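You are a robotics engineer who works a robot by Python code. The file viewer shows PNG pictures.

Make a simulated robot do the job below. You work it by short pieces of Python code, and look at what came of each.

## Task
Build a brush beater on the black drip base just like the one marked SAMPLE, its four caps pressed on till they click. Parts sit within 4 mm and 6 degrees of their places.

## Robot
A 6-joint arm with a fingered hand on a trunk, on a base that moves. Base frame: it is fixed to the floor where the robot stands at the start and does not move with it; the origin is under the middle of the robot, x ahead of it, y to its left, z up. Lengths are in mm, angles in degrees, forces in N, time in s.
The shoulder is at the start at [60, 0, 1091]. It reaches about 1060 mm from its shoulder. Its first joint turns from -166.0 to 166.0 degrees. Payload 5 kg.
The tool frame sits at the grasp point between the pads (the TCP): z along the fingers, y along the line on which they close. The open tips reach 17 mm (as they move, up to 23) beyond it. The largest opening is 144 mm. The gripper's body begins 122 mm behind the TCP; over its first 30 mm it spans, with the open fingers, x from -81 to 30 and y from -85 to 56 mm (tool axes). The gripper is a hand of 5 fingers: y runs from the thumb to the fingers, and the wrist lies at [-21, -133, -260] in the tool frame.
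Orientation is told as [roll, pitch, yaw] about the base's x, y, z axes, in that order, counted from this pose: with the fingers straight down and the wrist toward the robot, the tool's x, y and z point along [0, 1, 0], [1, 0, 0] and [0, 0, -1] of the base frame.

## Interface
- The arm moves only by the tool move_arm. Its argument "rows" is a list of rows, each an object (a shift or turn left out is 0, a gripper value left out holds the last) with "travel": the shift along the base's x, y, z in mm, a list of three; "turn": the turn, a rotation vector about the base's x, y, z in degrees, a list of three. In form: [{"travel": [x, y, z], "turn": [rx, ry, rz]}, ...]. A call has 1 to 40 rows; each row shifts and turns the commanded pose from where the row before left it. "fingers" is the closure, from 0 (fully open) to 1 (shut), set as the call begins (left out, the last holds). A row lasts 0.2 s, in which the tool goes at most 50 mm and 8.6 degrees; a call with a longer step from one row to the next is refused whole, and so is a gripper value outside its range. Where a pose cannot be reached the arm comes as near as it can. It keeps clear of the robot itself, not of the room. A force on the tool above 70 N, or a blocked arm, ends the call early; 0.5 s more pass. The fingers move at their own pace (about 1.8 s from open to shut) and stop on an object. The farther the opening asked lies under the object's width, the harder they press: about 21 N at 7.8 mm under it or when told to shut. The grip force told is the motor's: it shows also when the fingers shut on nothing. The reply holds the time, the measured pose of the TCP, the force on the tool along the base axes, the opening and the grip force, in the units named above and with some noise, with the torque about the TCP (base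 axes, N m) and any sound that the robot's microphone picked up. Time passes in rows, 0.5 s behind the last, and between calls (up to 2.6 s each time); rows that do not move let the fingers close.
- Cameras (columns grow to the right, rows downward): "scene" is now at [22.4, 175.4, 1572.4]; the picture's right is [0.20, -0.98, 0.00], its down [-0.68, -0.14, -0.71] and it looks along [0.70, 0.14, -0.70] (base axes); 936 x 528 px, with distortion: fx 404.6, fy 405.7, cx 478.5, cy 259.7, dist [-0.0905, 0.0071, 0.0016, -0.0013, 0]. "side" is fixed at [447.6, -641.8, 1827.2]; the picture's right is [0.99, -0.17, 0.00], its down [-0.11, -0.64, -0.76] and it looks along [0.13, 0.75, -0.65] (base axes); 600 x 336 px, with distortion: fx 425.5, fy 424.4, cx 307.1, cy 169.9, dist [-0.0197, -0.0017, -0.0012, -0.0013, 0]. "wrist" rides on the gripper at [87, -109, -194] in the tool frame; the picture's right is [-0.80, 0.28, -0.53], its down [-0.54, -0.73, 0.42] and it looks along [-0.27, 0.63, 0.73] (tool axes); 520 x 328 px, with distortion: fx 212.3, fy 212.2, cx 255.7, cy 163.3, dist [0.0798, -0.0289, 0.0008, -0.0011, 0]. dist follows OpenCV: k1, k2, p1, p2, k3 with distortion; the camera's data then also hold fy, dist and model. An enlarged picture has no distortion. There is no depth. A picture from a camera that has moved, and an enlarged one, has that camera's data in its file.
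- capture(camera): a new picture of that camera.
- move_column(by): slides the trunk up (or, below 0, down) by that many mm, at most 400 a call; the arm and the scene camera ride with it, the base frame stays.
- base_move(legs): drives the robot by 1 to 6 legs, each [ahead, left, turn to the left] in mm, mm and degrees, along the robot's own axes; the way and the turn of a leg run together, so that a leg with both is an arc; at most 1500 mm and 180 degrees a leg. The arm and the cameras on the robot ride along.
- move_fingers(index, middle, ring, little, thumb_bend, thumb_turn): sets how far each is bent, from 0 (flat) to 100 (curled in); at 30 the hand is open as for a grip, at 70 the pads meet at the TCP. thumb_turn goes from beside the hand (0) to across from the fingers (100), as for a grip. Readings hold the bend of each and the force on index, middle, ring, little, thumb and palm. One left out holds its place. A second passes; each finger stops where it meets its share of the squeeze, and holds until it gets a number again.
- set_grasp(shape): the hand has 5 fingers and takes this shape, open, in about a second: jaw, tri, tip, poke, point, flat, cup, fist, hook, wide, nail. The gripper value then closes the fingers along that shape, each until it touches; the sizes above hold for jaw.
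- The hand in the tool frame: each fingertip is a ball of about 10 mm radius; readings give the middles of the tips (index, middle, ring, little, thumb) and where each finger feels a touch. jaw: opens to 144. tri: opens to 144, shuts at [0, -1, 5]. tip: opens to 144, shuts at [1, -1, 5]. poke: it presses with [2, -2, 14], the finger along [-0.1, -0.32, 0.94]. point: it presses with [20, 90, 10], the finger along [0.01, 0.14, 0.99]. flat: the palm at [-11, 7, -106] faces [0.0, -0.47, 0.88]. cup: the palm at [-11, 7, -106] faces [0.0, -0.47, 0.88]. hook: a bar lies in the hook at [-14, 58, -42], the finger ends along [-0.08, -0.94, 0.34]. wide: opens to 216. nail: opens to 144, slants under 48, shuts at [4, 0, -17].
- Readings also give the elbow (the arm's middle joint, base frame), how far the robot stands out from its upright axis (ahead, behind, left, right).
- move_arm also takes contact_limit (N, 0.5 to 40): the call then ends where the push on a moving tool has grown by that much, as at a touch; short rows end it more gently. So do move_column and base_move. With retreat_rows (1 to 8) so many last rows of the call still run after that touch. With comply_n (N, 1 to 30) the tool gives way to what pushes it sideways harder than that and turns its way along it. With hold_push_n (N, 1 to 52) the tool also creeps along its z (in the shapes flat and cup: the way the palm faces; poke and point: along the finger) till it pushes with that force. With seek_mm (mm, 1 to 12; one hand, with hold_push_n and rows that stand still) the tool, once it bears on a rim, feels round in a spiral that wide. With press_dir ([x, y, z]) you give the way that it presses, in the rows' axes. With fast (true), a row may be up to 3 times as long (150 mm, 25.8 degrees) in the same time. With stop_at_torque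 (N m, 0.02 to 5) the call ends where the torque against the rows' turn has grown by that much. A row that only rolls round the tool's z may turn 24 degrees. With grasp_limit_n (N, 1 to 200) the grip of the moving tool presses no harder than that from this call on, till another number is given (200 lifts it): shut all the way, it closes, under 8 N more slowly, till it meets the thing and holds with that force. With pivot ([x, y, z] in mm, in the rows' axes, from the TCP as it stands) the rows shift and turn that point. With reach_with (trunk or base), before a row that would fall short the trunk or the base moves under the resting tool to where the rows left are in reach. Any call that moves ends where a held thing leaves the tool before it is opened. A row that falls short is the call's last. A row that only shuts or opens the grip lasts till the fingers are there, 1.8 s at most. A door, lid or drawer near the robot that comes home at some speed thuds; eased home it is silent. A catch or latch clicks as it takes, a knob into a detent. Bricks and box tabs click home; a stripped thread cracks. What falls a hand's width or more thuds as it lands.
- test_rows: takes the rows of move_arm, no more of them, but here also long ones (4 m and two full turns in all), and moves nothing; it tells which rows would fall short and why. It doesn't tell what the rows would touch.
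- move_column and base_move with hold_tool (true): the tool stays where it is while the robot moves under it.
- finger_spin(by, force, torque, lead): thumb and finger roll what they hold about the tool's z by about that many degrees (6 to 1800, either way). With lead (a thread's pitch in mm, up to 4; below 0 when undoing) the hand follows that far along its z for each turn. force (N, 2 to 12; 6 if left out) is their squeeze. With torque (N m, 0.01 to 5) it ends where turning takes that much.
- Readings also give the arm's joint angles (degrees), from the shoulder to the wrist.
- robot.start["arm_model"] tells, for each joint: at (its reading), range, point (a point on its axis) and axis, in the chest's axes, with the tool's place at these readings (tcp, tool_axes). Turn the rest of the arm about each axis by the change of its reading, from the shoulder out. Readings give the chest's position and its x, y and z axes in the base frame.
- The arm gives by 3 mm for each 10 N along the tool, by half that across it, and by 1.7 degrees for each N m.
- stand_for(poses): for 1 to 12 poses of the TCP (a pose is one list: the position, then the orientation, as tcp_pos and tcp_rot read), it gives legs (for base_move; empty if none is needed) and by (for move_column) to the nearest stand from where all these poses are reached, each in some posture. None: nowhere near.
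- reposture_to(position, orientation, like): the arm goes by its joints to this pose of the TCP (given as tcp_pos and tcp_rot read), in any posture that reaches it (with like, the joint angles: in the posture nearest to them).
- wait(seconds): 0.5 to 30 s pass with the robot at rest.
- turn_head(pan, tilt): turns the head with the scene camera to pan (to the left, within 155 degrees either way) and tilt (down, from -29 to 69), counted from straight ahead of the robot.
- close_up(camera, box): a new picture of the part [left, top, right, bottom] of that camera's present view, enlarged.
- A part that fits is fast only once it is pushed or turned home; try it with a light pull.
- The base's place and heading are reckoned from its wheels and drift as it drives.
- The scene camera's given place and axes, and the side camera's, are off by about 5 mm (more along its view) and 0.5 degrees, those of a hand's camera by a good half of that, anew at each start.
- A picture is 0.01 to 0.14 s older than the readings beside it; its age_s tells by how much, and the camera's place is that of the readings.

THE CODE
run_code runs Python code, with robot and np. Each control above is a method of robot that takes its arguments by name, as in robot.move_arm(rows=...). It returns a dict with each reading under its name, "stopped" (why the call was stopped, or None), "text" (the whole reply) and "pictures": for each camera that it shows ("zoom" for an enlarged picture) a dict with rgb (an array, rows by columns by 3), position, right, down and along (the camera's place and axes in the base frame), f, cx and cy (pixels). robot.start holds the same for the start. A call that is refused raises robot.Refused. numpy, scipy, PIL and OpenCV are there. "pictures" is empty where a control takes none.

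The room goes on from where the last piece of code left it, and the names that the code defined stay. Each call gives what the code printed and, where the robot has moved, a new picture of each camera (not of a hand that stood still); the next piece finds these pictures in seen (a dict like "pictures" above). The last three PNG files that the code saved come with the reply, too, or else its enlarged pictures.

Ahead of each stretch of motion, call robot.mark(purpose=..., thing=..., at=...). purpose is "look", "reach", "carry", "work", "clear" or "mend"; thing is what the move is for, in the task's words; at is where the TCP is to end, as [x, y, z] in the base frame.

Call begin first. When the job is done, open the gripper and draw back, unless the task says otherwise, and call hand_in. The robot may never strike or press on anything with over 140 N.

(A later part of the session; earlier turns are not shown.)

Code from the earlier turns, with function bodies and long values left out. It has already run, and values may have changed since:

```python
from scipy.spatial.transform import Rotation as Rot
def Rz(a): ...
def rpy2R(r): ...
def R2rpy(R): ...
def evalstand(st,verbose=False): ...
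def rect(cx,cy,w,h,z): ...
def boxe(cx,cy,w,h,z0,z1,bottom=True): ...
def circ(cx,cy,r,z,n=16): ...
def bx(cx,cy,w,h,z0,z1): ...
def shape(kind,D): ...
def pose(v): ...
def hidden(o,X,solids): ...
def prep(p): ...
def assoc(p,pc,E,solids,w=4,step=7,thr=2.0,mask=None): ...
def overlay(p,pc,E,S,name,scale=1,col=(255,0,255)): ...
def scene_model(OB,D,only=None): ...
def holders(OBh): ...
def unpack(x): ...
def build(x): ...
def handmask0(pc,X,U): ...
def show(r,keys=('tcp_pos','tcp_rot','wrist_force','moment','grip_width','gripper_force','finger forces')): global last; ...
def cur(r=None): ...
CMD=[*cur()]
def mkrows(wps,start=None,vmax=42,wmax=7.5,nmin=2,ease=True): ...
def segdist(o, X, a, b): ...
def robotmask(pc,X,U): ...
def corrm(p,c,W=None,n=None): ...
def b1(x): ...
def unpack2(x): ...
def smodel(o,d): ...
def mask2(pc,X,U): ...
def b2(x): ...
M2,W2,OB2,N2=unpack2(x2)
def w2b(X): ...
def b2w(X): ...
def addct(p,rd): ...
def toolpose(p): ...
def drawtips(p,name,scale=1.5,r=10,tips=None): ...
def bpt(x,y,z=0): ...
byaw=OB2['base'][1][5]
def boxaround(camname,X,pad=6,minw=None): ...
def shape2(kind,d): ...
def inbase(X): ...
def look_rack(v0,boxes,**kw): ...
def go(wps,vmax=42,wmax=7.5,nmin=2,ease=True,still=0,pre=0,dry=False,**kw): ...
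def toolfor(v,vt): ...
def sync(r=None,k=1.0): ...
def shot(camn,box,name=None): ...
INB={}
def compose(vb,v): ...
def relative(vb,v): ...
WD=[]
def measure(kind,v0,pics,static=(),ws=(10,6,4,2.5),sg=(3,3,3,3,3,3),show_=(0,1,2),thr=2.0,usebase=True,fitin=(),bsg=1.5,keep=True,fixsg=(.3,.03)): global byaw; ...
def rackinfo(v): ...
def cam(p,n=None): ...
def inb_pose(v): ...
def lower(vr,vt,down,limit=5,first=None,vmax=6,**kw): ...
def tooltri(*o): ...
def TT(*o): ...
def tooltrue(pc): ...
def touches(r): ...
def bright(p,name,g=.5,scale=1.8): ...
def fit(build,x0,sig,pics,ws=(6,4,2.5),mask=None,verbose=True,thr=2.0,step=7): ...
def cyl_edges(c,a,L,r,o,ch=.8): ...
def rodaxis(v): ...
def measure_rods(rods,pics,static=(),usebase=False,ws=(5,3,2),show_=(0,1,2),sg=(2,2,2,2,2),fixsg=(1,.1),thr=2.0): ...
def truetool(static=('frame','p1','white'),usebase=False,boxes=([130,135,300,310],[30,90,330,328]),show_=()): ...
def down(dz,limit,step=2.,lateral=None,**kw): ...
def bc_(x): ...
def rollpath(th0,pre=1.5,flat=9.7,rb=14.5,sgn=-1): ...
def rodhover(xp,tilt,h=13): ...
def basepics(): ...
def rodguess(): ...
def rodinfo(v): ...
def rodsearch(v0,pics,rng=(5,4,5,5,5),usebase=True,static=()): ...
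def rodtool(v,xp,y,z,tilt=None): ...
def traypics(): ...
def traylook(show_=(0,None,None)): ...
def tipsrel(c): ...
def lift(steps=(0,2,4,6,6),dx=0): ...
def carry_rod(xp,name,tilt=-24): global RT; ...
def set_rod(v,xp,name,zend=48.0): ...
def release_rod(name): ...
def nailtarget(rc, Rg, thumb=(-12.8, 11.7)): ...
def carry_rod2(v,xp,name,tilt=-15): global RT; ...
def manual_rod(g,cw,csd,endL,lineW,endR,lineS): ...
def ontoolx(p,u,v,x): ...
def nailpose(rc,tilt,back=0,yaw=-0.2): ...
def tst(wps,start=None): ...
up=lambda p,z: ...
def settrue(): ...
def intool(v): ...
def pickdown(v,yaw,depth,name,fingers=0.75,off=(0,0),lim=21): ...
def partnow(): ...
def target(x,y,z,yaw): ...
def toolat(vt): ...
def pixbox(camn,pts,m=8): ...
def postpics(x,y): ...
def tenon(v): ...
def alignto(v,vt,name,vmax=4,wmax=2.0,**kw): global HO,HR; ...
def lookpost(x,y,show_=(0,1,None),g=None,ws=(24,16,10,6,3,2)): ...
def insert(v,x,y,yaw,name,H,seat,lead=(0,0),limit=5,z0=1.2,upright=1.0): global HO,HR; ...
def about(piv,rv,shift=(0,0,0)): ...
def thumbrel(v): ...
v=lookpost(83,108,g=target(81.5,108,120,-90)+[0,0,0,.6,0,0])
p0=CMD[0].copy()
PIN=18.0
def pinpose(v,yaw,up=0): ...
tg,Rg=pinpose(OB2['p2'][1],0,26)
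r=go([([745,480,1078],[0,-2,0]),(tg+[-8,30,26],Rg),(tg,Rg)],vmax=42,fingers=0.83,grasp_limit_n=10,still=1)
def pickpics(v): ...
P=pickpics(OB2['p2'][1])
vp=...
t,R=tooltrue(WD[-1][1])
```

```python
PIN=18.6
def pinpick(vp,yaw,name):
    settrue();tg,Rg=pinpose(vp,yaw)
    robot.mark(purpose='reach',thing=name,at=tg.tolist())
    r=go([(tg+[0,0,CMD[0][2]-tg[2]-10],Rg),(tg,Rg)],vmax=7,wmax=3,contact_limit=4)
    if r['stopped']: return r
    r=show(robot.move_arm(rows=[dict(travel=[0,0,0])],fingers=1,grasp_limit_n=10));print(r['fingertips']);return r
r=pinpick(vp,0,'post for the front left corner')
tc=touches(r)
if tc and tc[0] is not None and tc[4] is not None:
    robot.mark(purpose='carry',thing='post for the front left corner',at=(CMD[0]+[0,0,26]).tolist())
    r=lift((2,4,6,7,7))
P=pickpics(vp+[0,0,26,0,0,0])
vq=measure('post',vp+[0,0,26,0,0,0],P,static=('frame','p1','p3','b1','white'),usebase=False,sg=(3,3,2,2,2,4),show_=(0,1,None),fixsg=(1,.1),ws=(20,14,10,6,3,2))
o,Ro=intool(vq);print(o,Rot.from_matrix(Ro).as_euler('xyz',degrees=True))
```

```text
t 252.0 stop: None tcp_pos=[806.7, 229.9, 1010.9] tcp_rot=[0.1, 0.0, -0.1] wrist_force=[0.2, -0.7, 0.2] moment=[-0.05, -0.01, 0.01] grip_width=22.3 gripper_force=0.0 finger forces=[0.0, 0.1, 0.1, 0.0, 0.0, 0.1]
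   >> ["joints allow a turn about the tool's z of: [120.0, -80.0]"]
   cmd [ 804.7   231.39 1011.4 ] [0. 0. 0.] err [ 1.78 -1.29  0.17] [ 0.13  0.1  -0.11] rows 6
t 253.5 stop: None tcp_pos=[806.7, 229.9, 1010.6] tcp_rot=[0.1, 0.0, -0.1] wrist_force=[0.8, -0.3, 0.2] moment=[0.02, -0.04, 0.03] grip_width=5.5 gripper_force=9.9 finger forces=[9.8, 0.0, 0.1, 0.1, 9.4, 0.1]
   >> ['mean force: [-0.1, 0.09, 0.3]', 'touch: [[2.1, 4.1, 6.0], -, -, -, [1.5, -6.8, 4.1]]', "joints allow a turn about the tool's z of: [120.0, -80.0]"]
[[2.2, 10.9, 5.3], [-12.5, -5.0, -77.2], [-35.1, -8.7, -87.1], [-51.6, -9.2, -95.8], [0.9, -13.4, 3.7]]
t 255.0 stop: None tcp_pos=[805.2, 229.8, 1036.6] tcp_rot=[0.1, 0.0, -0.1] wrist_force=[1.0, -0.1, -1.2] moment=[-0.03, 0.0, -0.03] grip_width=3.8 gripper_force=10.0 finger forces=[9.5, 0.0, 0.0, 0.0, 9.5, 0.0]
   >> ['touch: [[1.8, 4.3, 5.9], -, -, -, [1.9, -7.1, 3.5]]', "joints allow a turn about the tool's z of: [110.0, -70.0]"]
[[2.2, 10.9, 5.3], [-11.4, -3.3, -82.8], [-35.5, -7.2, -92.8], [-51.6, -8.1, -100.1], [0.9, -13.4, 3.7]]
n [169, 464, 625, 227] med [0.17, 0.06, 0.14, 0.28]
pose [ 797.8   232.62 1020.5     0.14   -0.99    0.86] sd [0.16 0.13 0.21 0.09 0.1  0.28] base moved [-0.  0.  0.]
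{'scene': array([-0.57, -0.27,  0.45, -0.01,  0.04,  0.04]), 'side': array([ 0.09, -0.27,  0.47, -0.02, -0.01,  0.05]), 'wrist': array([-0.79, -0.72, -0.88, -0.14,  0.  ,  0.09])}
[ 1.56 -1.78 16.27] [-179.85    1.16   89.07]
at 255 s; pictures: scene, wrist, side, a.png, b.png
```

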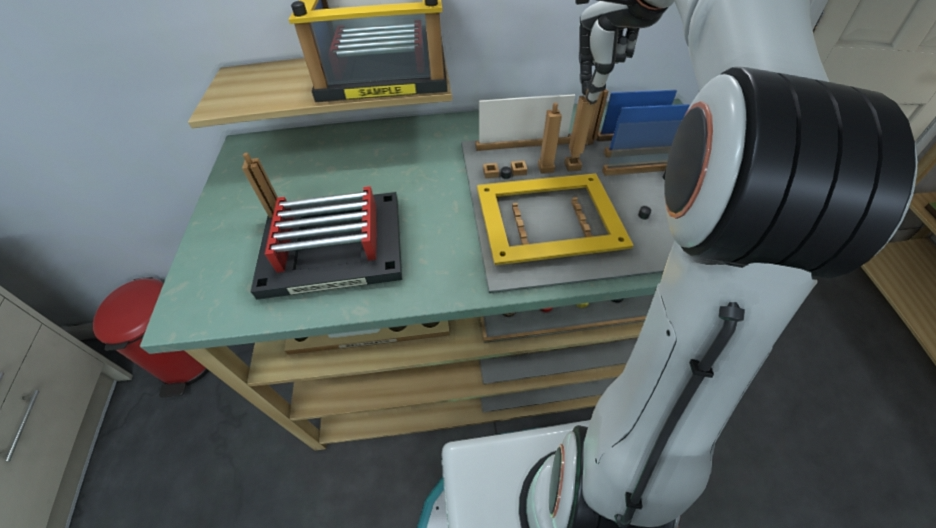

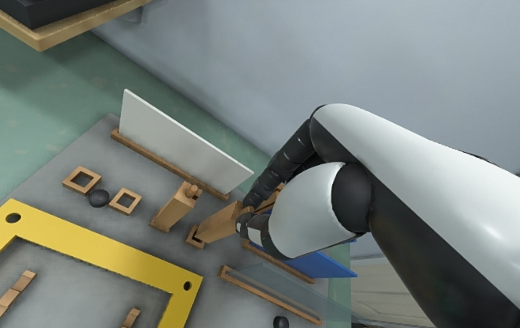

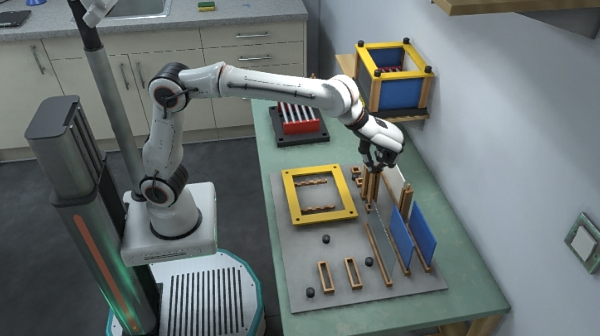

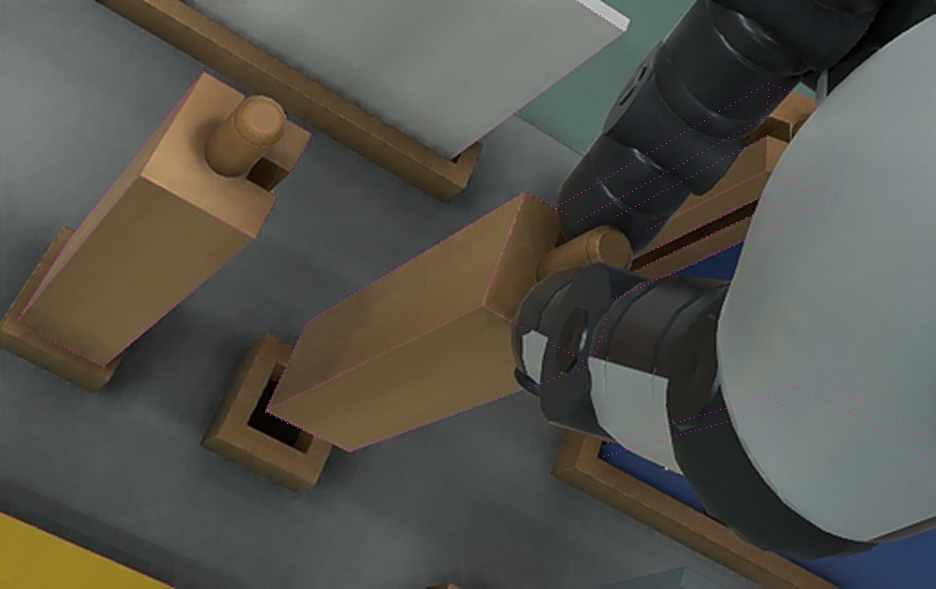

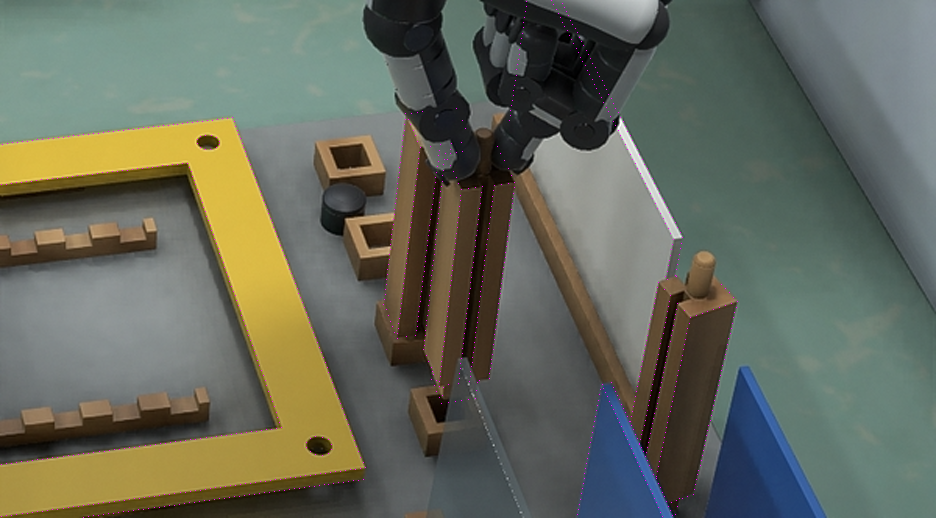

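```python
HO,HR=intool(vq);settrue();del OB2['p2']
vt=target(-83,108,140.5,0);tg,Rg=toolat(vt);p0=CMD[0].copy();print(tg,R2rpy(Rg))
robot.mark(purpose='carry',thing='post for the front left corner',at=tg.tolist())
wp=[(p0+[-45,4,14],None),([690,350,1080],None),([615,620,1096],Rg),(tg+[4,-18,56],Rg),(tg+[0,0,20],Rg),(tg,Rg)]
r=go(wp,vmax=40,still=2);print(r['fingertips'],r['joint angles'])
v=lookpost(-83,108,show_=(0,1,2))
```

```text
[ 571.88  836.73 1031.99] [-0.17  1.15  0.35]
t 260.3 stop: None tcp_pos=[572.2, 835.2, 1033.0] tcp_rot=[0.0, 1.1, 0.4] wrist_force=[-0.9, 0.6, -0.4] moment=[0.02, -0.01, -0.02] grip_width=3.8 gripper_force=9.9 finger forces=[9.1, 0.0, 0.1, 0.0, 9.2, 0.1]
   >> ['mean force: [0.08, -0.21, -0.58]', 'touch: [[2.8, 3.6, 5.8], -, -, -, [2.4, -5.4, 3.8]]', "joints allow a turn about the tool's z of: [60.0, -150.0]"]
   cmd [ 571.88  836.73 1031.99] [-0.17  1.15  0.35] err [ 0.95 -2.24  1.56] [ 0.1  -0.14  0.02] rows 23
[[2.2, 10.9, 5.3], [-11.4, -3.3, -82.8], [-35.5, -7.2, -92.8], [-51.6, -8.1, -100.1], [0.9, -13.4, 3.7]] [-58.8, 8.4, 0.0, 85.5, -56.0, 81.7, 42.6]
n [202, 348, 17, 155, 379] med [0.23, 0.27, 0.26, 0.34, 0.26]
pose [ 567.34  838.46 1017.32   -0.13    0.07    2.03] sd [0.2  0.35 0.19 0.16 0.08 0.15] base moved [-0.    0.    0.02]
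{'scene': array([-0.01,  0.07,  0.03,  0.01,  0.  ,  0.01]), 'side': array([-0.22, -0.61,  0.21,  0.02,  0.01, -0.01]), 'wrist': array([ 1.34,  1.61, -0.04,  0.01,  0.01, -0.33])}
rel [-80.35 107.7  142.15  -0.13   0.07   0.72] tenon [-80.51 107.39   6.35]
in tool [ 1.69 -1.58 16.63] [179.97   0.88  87.99]
at 260 s; pictures: scene, wrist, side, a.png, b.png, c.png
```

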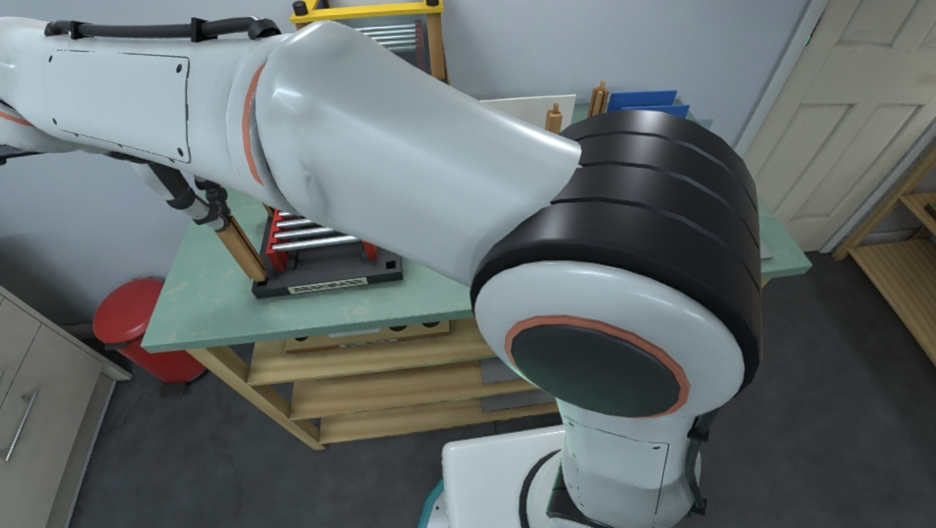

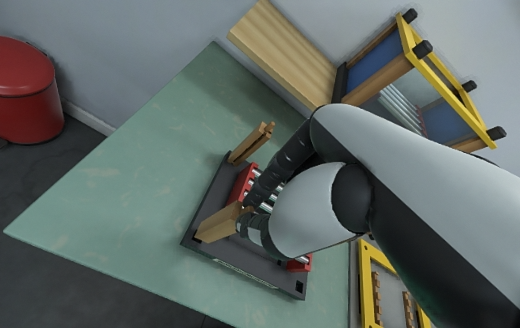

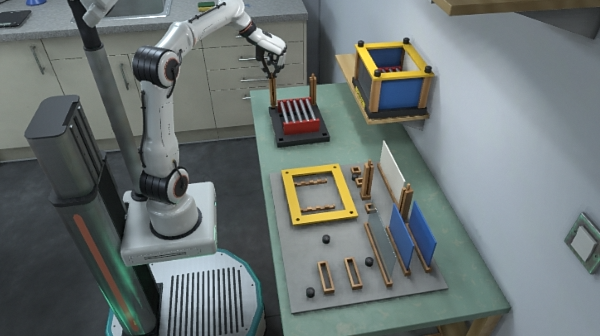

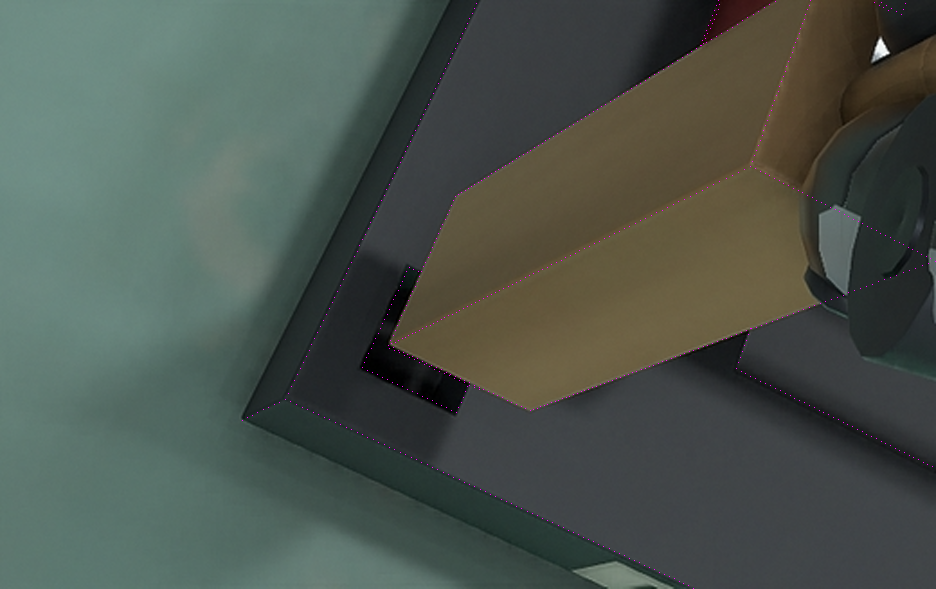

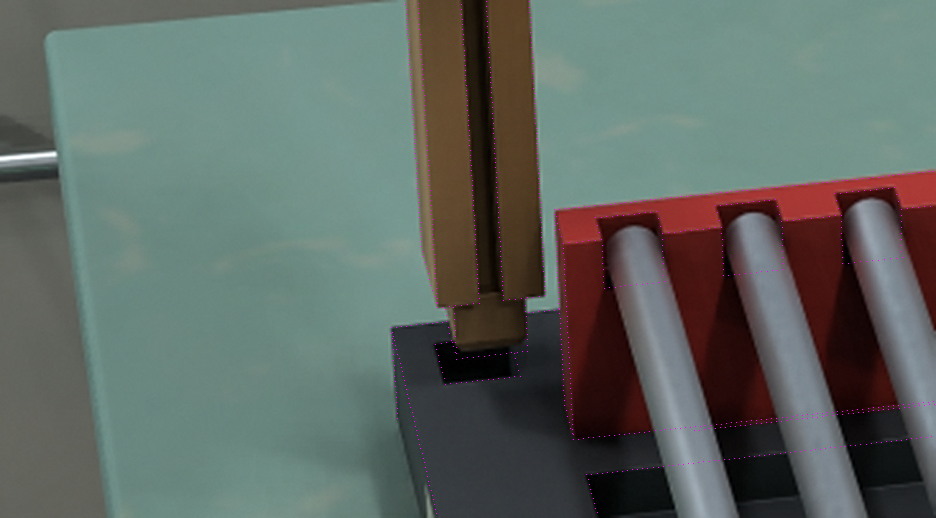

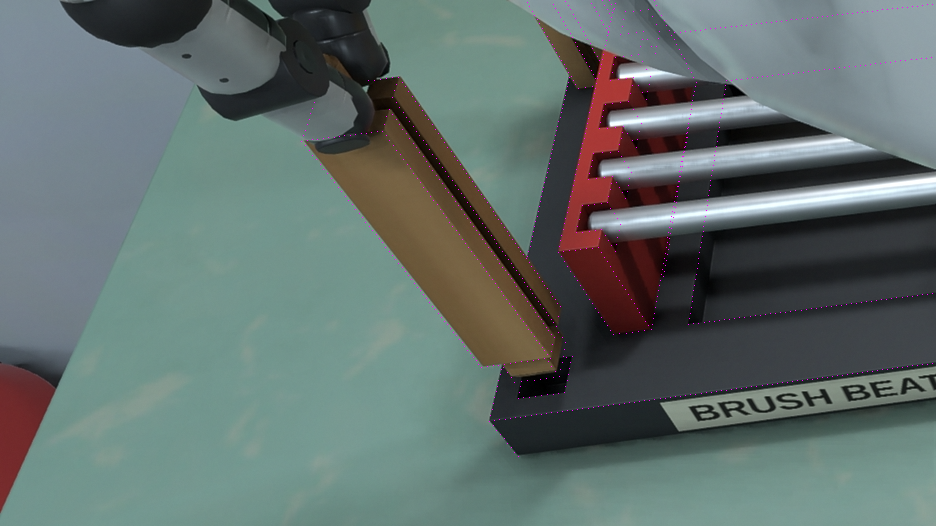

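```python
r=alignto(v,target(-82.85,108,137.8,0),'post for the front left corner',vmax=3,wmax=1.5)
v=lookpost(-83,108,show_=(0,1,2))
```

```text
t 261.0 stop: None tcp_pos=[570.4, 835.0, 1027.7] tcp_rot=[-0.2, 1.0, -0.2] wrist_force=[0.3, -0.2, -0.6] moment=[0.02, -0.01, -0.01] grip_width=3.8 gripper_force=10.1 finger forces=[9.2, 0.0, 0.0, 0.1, 9.2, 0.0]
   >> ['touch: [[2.7, 4.0, 5.5], -, -, -, [2.0, -5.7, 4.4]]', "joints allow a turn about the tool's z of: [60.0, -150.0]"]
   cmd [ 571.68  836.5  1029.66] [-0.    0.88 -0.71] err [-1.71 -1.35 -2.21] [-0.23  0.2   0.53] rows 3
n [204, 355, 8, 151, 379] med [0.22, 0.26, 0.09, 0.34, 0.29]
pose [ 564.37  839.28 1011.79   -0.06    0.19    1.51] sd [0.19 0.34 0.21 0.15 0.08 0.13] base moved [-0.    0.    0.01]
{'scene': array([-0.04,  0.1 ,  0.03,  0.01,  0.  ,  0.01]), 'side': array([-0.15, -0.62,  0.13,  0.02,  0.02, -0.01]), 'wrist': array([ 1.6 ,  0.77,  1.25,  0.04, -0.18, -0.33])}
rel [-83.27 108.61 136.62  -0.06   0.19   0.19] tenon [-83.73 108.47   0.83]
in tool [ 1.75 -1.58 16.84] [-179.86    0.78   88.  ]
at 261 s; pictures: scene, wrist, side, a.png, b.png, c.png
```

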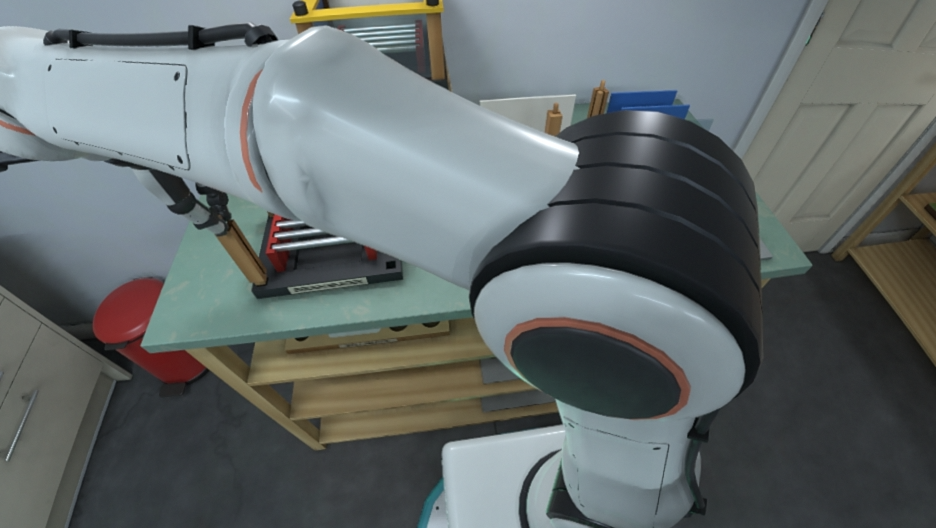

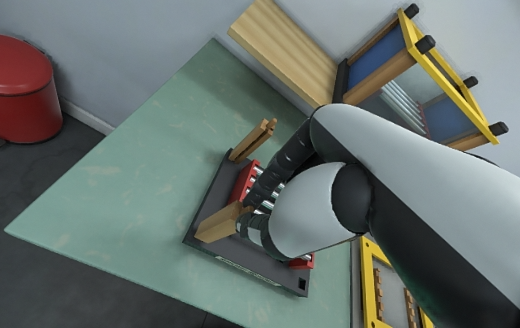

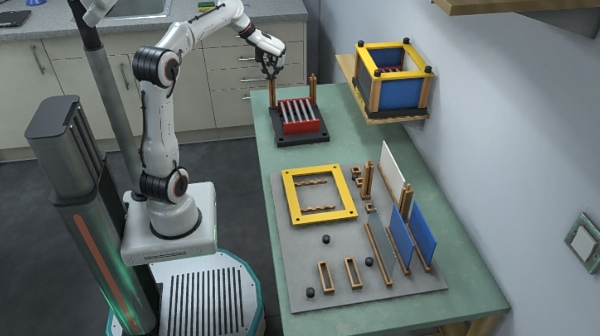

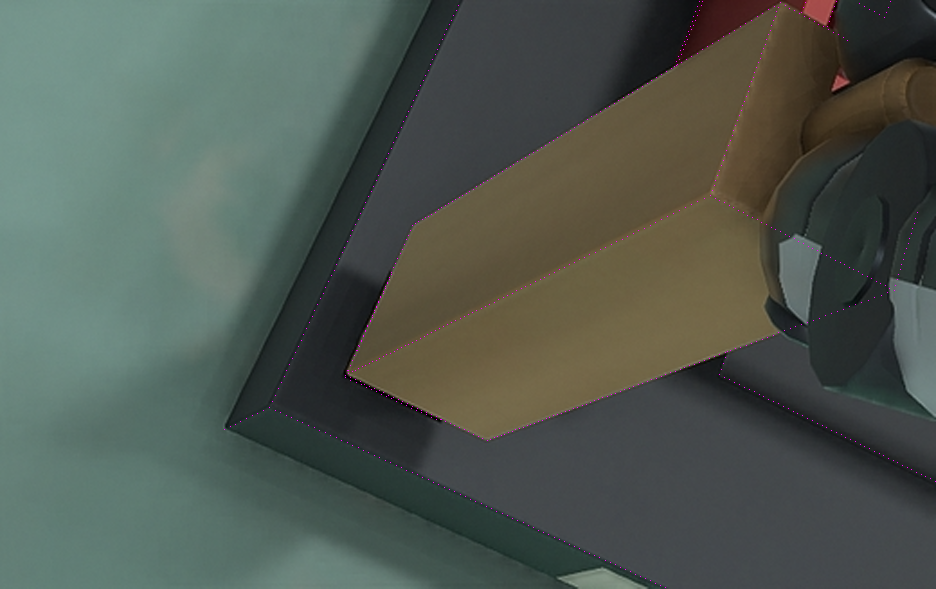

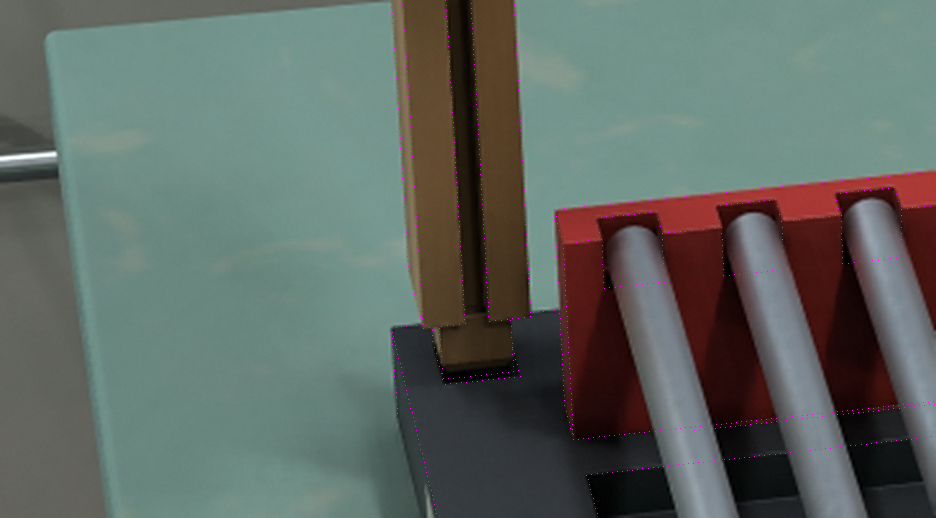

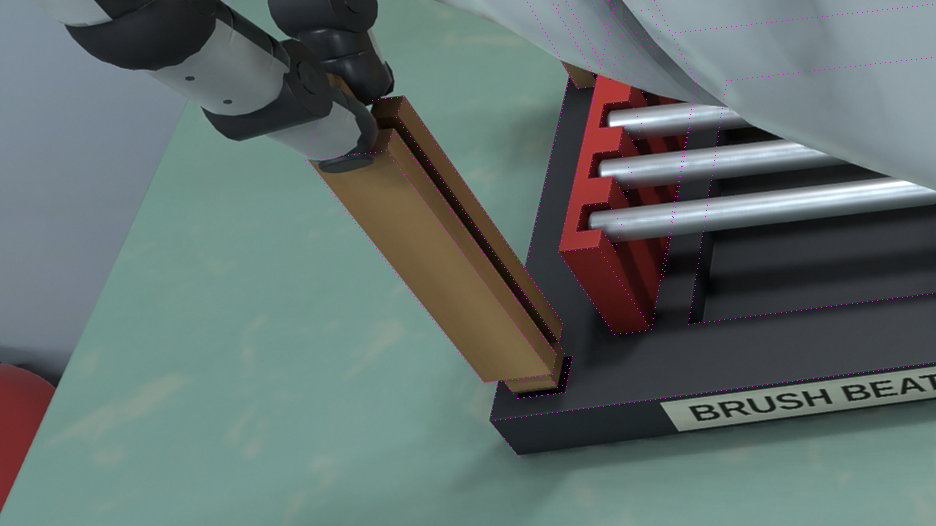

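```python
def sink(d,dn,name,limit=3.5,steps0=(1.0,1.2,1.6),big=3.5):
    """shift by d (base axes of the drip base), then straight down by dn"""
    settrue();d=Rz(byaw)@np.array(d,float);p1_=CMD[0]+d
    robot.mark(purpose='carry',thing=name,at=(p1_-[0,0,dn]).tolist())
    rows=[dict(travel=d.tolist())];steps=list(steps0)
    while sum(steps)<dn-2.01: steps.append(min(big,dn-2-sum(steps)))
    steps+=[1,1];rows+=[dict(travel=[0,0,-s]) for s in steps]
    r=show(robot.move_arm(rows=rows,contact_limit=limit));CMD[0]=p1_-[0,0,sum(steps)];t,R=sync(r,0)
    if r['stopped']: CMD[0][2]=t[2]
    print('sank',p1_[2]-t[2],'of',dn,r['fingertips'][0],r['fingertips'][4]);return r
tn=tenon(v)
r=sink([-82.85-tn[0],108-tn[1],0],tn[2]+16.2,'post for the front left corner')
v=lookpost(-83,108,show_=(0,1,None))
```

```text
t 263.5 stop: None tcp_pos=[570.4, 835.1, 1011.8] tcp_rot=[-0.2, 1.0, -0.1] wrist_force=[-0.4, -0.2, 1.7] moment=[0.0, 0.02, 0.0] grip_width=4.1 gripper_force=9.7 finger forces=[9.6, 0.0, 0.1, 0.0, 9.4, 0.1]
   >> ['touch: [[3.1, 4.1, 5.9], -, -, -, [2.2, -4.9, 4.3]]', "joints allow a turn about the tool's z of: [70.0, -150.0]"]
sank 16.9435854621654 of 17.025023986788664 [2.2, 10.9, 5.3] [0.9, -13.4, 3.7]
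n [163, 366, 3, 149, 373] med [0.2, 0.29, 0.01, 0.35, 0.27]
pose [565.77 838.67 995.54   0.02   0.7    1.27] sd [0.17 0.32 0.19 0.16 0.07 0.16] base moved [-0.    0.    0.02]
{'scene': array([-0.05,  0.07,  0.  ,  0.01,  0.01,  0.01]), 'side': array([-0.2 , -0.62,  0.18,  0.02,  0.03, -0.02]), 'wrist': array([ 1.43,  1.7 ,  0.08,  0.11, -0.18, -0.33])}
rel [-81.86 107.99 120.37   0.02   0.7   -0.07] tenon [-83.53 108.03 -15.42]
in tool [ 1.54 -1.01 16.34] [-179.86    0.14   88.38]
at 263 s; pictures: scene, wrist, side, a.png, b.png
```

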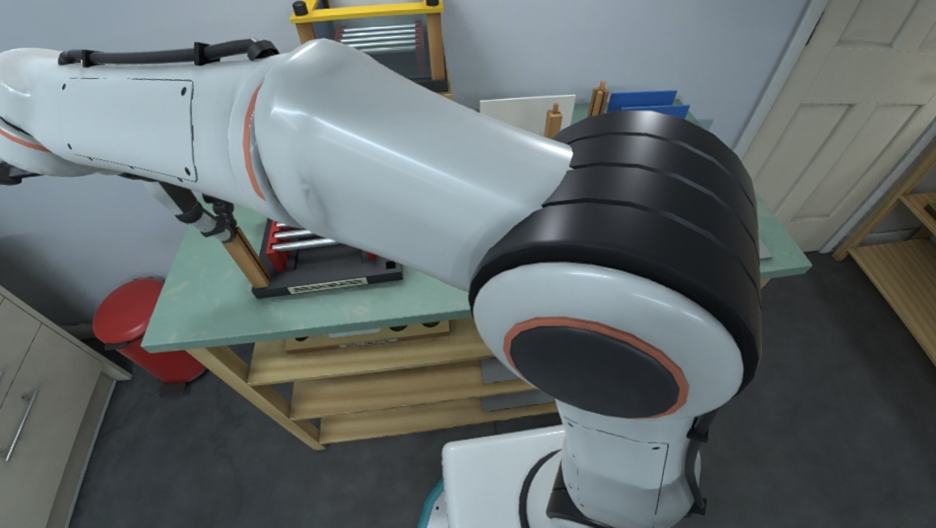

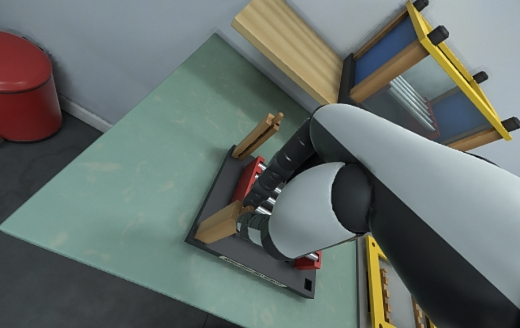

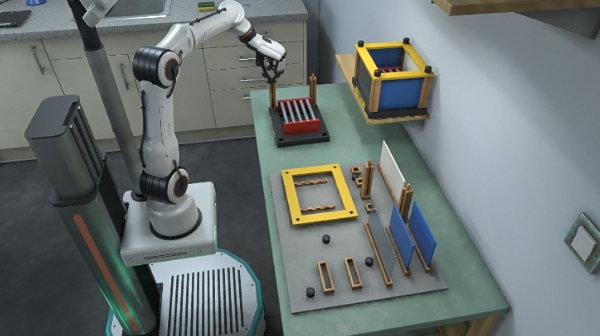

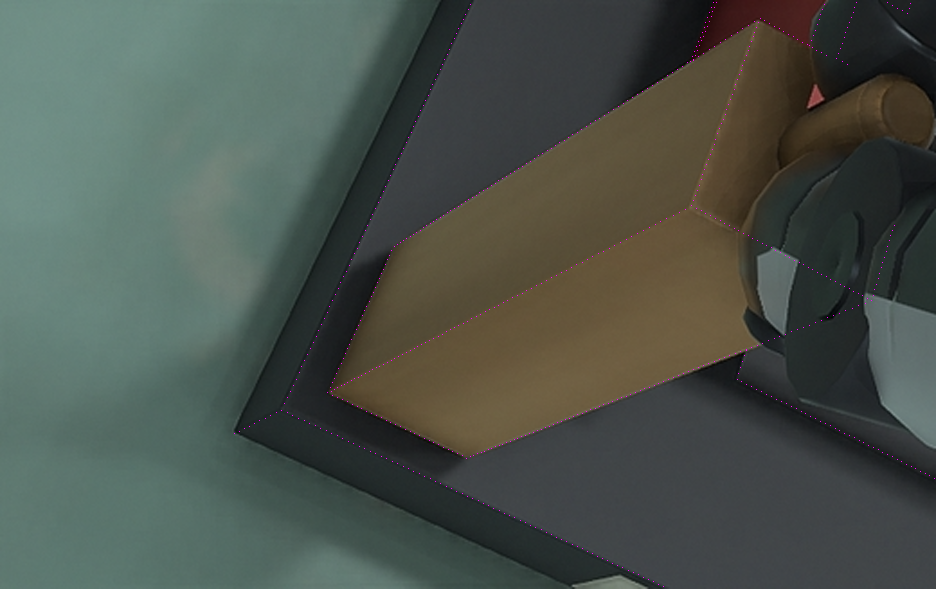

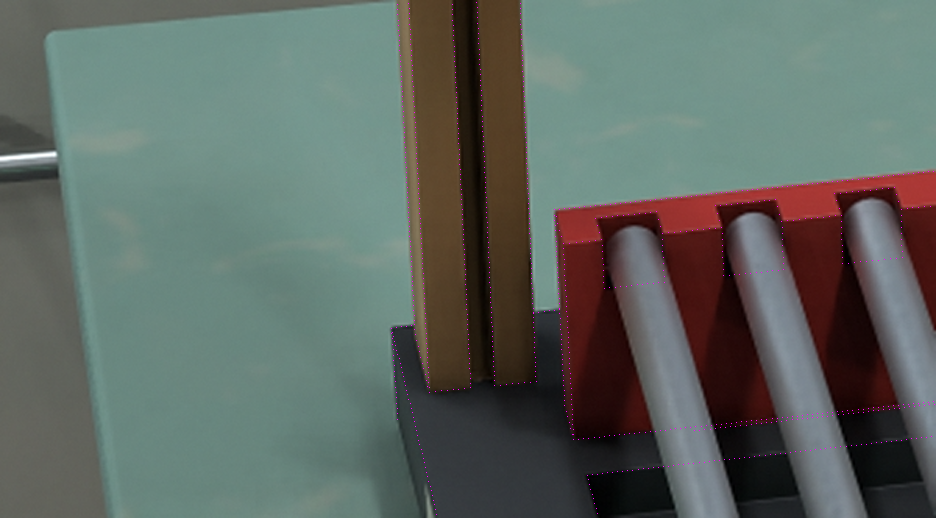

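```python
INB['FL']=('post',[-82.9,108,120.2,0,0,0])
def letgo(name,f=0.84):
    robot.mark(purpose='clear',thing=name,at=(CMD[0]+[0,0,35]).tolist())
    r=show(robot.move_arm(rows=[dict(travel=[0,0,0])],fingers=f));print(r['fingertips'][0],r['fingertips'][4]);return r
settrue();r=letgo('post for the front left corner')
p0=CMD[0].copy();tg,Rg=pinpose(OB2['p3'][1],13,26)
robot.mark(purpose='reach',thing='post for the back right corner',at=tg.tolist())
r=go([(p0+[0,0,22],None),(p0+[14,-40,52],None),([690,500,1075],[0,0,4]),(tg+[-22,26,26],Rg),(tg,Rg)],vmax=44,still=1);print(r['fingertips'],r['joint angles'])
P=pickpics(OB2['p3'][1])
vp=measure('post',OB2['p3'][1],P,static=('frame','p1','b2','b1','white'),usebase=False,sg=(2,2,1,.3,.3,2),show_=(0,1,None),fixsg=(1,.1),ws=(10,6,3,2))
t,R=tooltrue(WD[-1][1]);print(t,b2w(CMD[0]),R2rpy(R))
```

```text
t 265.0 stop: None tcp_pos=[570.9, 835.0, 1010.8] tcp_rot=[-0.2, 1.0, -0.1] wrist_force=[-0.5, -1.0, 1.3] moment=[0.01, 0.02, 0.04] grip_width=22.9 gripper_force=0.0 finger forces=[0.0, 0.0, 0.0, 0.0, 0.1, 0.2]
   >> ['mean force: [0.13, -0.15, 0.8]', "joints allow a turn about the tool's z of: [70.0, -150.0]"]
[0.8, 21.7, 7.0] [0.1, -22.3, 4.0]
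t 270.3 stop: None tcp_pos=[881.5, 170.3, 1036.8] tcp_rot=[0.3, 0.0, 13.0] wrist_force=[0.6, 0.9, 0.2] moment=[-0.01, -0.03, 0.0] grip_width=22.8 gripper_force=0.0 finger forces=[0.0, 0.0, 0.1, 0.0, 0.0, 0.1]
   >> ["joints allow a turn about the tool's z of: [100.0, -20.0]"]
   cmd [ 883.31  169.66 1036.45] [ 0.  0. 13.] err [-2.23  0.06 -0.33] [0.24 0.15 0.  ] rows 21
[[0.8, 21.7, 7.0], [-12.0, -4.6, -67.4], [-35.3, -10.0, -78.8], [-51.7, -12.2, -87.7], [0.1, -22.3, 4.0]] [25.0, 32.3, 0.0, 52.3, 1.6, 78.7, -64.0]
n [176, 362, 565, 279] med [0.13, 0.08, 0.17, 0.1]
pose [878.03 170.97 991.88   0.05  -0.05 194.41] sd [0.13 0.1  0.18 0.08 0.09 0.24] base moved [0. 0. 0.]
{'scene': array([-0.61, -0.41, -0.06, -0.02,  0.01,  0.05]), 'side': array([ 0.26, -0.24,  0.77, -0.04, -0.03,  0.09]), 'wrist': array([-0.13, -0.4 ,  0.07, -0.05, -0.04,  0.13])}
[ 875.35  170.77 1035.56] [ 877.53  170.13 1036.26] [ 0.18  0.15 13.13]
at 270 s; pictures: scene, wrist, side, a.png, b.png
```

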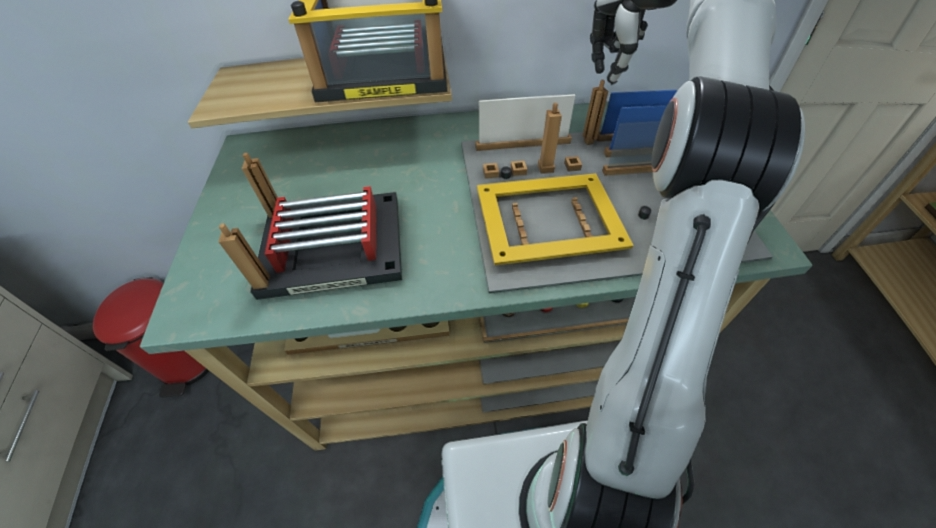

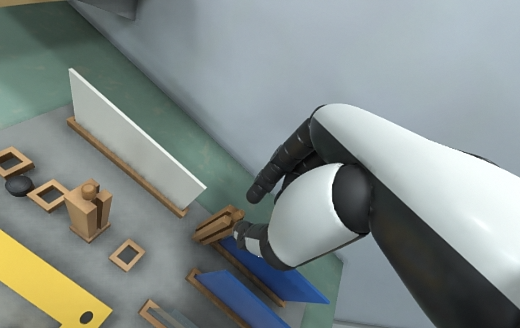

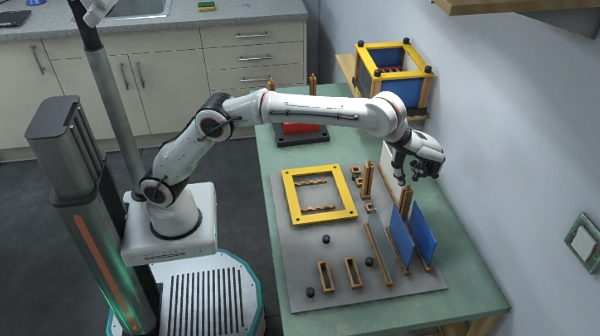

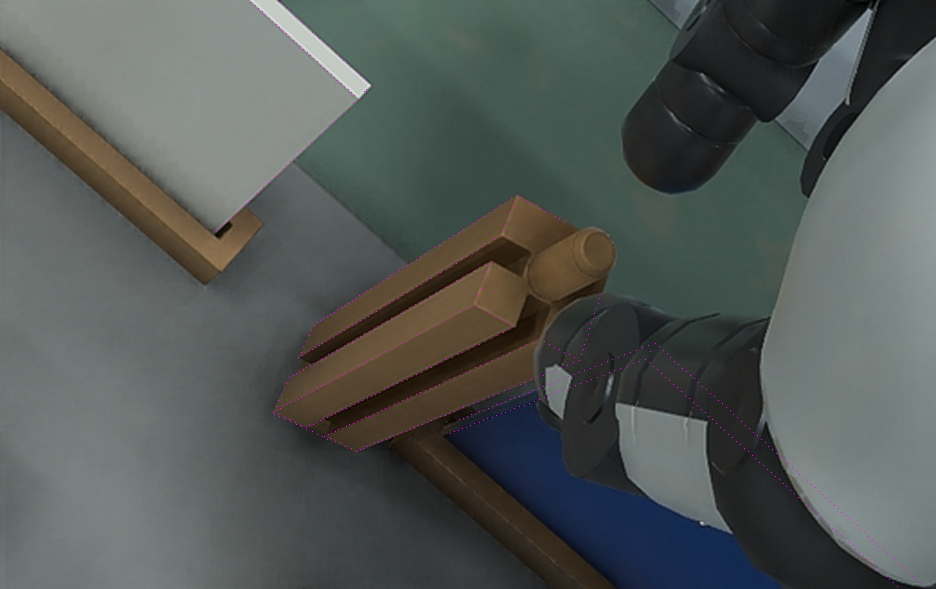

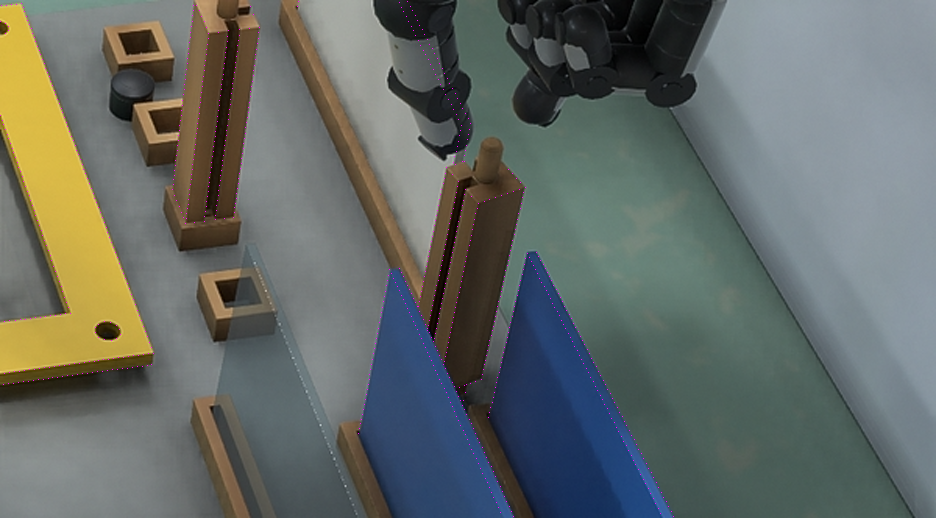

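```python
def pinpose(v,yaw,up=0):
    Rg=rpy2R([0,0,yaw]);return w2b(np.array(v[:3],float)+[0,0,PIN+up])-Rg@np.array([1.3,-.4,0]),Rg
r=pinpick(vp,13,'post for the back right corner')
tc=touches(r)
if tc and tc[0] is not None and tc[4] is not None:
    robot.mark(purpose='carry',thing='post for the back right corner',at=(CMD[0]+[0,0,26]).tolist())
    r=lift((2,4,6,7,7))
P=pickpics(vp+[0,0,26,0,0,0])
vq=measure('post',vp+[0,0,26,0,0,0],P,static=('frame','p1','b2','b1','white'),usebase=False,sg=(3,3,2,2,2,4),show_=(0,1,None),fixsg=(1,.1),ws=(20,14,10,6,3,2))
o,Ro=intool(vq);print(o,Rot.from_matrix(Ro).as_euler('xyz',degrees=True))
```

```text
t 272.0 stop: None tcp_pos=[885.1, 168.5, 1011.3] tcp_rot=[0.3, 0.1, 13.0] wrist_force=[0.7, -0.5, 0.1] moment=[0.0, -0.01, -0.03] grip_width=22.8 gripper_force=0.1 finger forces=[0.0, 0.0, 0.1, 0.0, 0.1, 0.0]
   >> ["joints allow a turn about the tool's z of: [100.0, -30.0]"]
   cmd [ 883.82  169.34 1010.57] [ 0.  0. 13.] err [ 1.74 -0.78  0.38] [ 0.29  0.15 -0.01] rows 6
t 273.5 stop: None tcp_pos=[885.2, 168.2, 1011.5] tcp_rot=[0.3, 0.0, 13.0] wrist_force=[-0.2, 0.7, -0.9] moment=[0.02, -0.05, 0.01] grip_width=2.3 gripper_force=9.6 finger forces=[9.4, 0.0, 0.0, 0.1, 9.3, 0.0]
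   >> ['mean force: [-0.16, 0.03, 0.09]', 'touch: [[1.7, 3.8, 6.5], -, -, -, [2.2, -6.6, 4.0]]', "joints allow a turn about the tool's z of: [100.0, -30.0]"]
[[2.0, 10.6, 6.3], [-12.2, -6.2, -76.0], [-34.5, -10.5, -85.4], [-51.2, -10.1, -95.5], [0.6, -15.1, 3.7]]
t 275.5 stop: None tcp_pos=[885.4, 166.7, 1036.4] tcp_rot=[0.4, 0.1, 13.0] wrist_force=[0.1, -0.7, -0.2] moment=[0.0, -0.02, 0.03] grip_width=2.4 gripper_force=9.9 finger forces=[9.5, 0.1, 0.0, 0.0, 9.5, 0.0]
   >> ['touch: [[2.1, 2.9, 6.0], -, -, -, [2.4, -7.3, 4.1]]', "joints allow a turn about the tool's z of: [100.0, -20.0]"]
[[2.0, 10.6, 6.3], [-11.5, -2.7, -83.2], [-35.7, -7.2, -92.4], [-52.5, -8.3, -100.1], [0.6, -15.1, 3.7]]
n [133, 346, 493, 263] med [0.33, 0.11, 0.24, 0.1]
pose [ 875.96  165.97 1018.81    1.37   -1.76  164.01] sd [0.23 0.15 0.38 0.09 0.19 0.29] base moved [0. 0. 0.]
{'scene': array([-0.53, -0.13,  0.06, -0.03,  0.02,  0.04]), 'side': array([ 0.14, -0.17,  0.72, -0.04, -0.04,  0.08]), 'wrist': array([-0.39, -0.59, -0.73, -0.03,  0.05,  0.09])}
[-2.03 -3.64 17.77] [-178.51    1.6   -60.89]
at 276 s; pictures: scene, wrist, side, a.png, b.png
```

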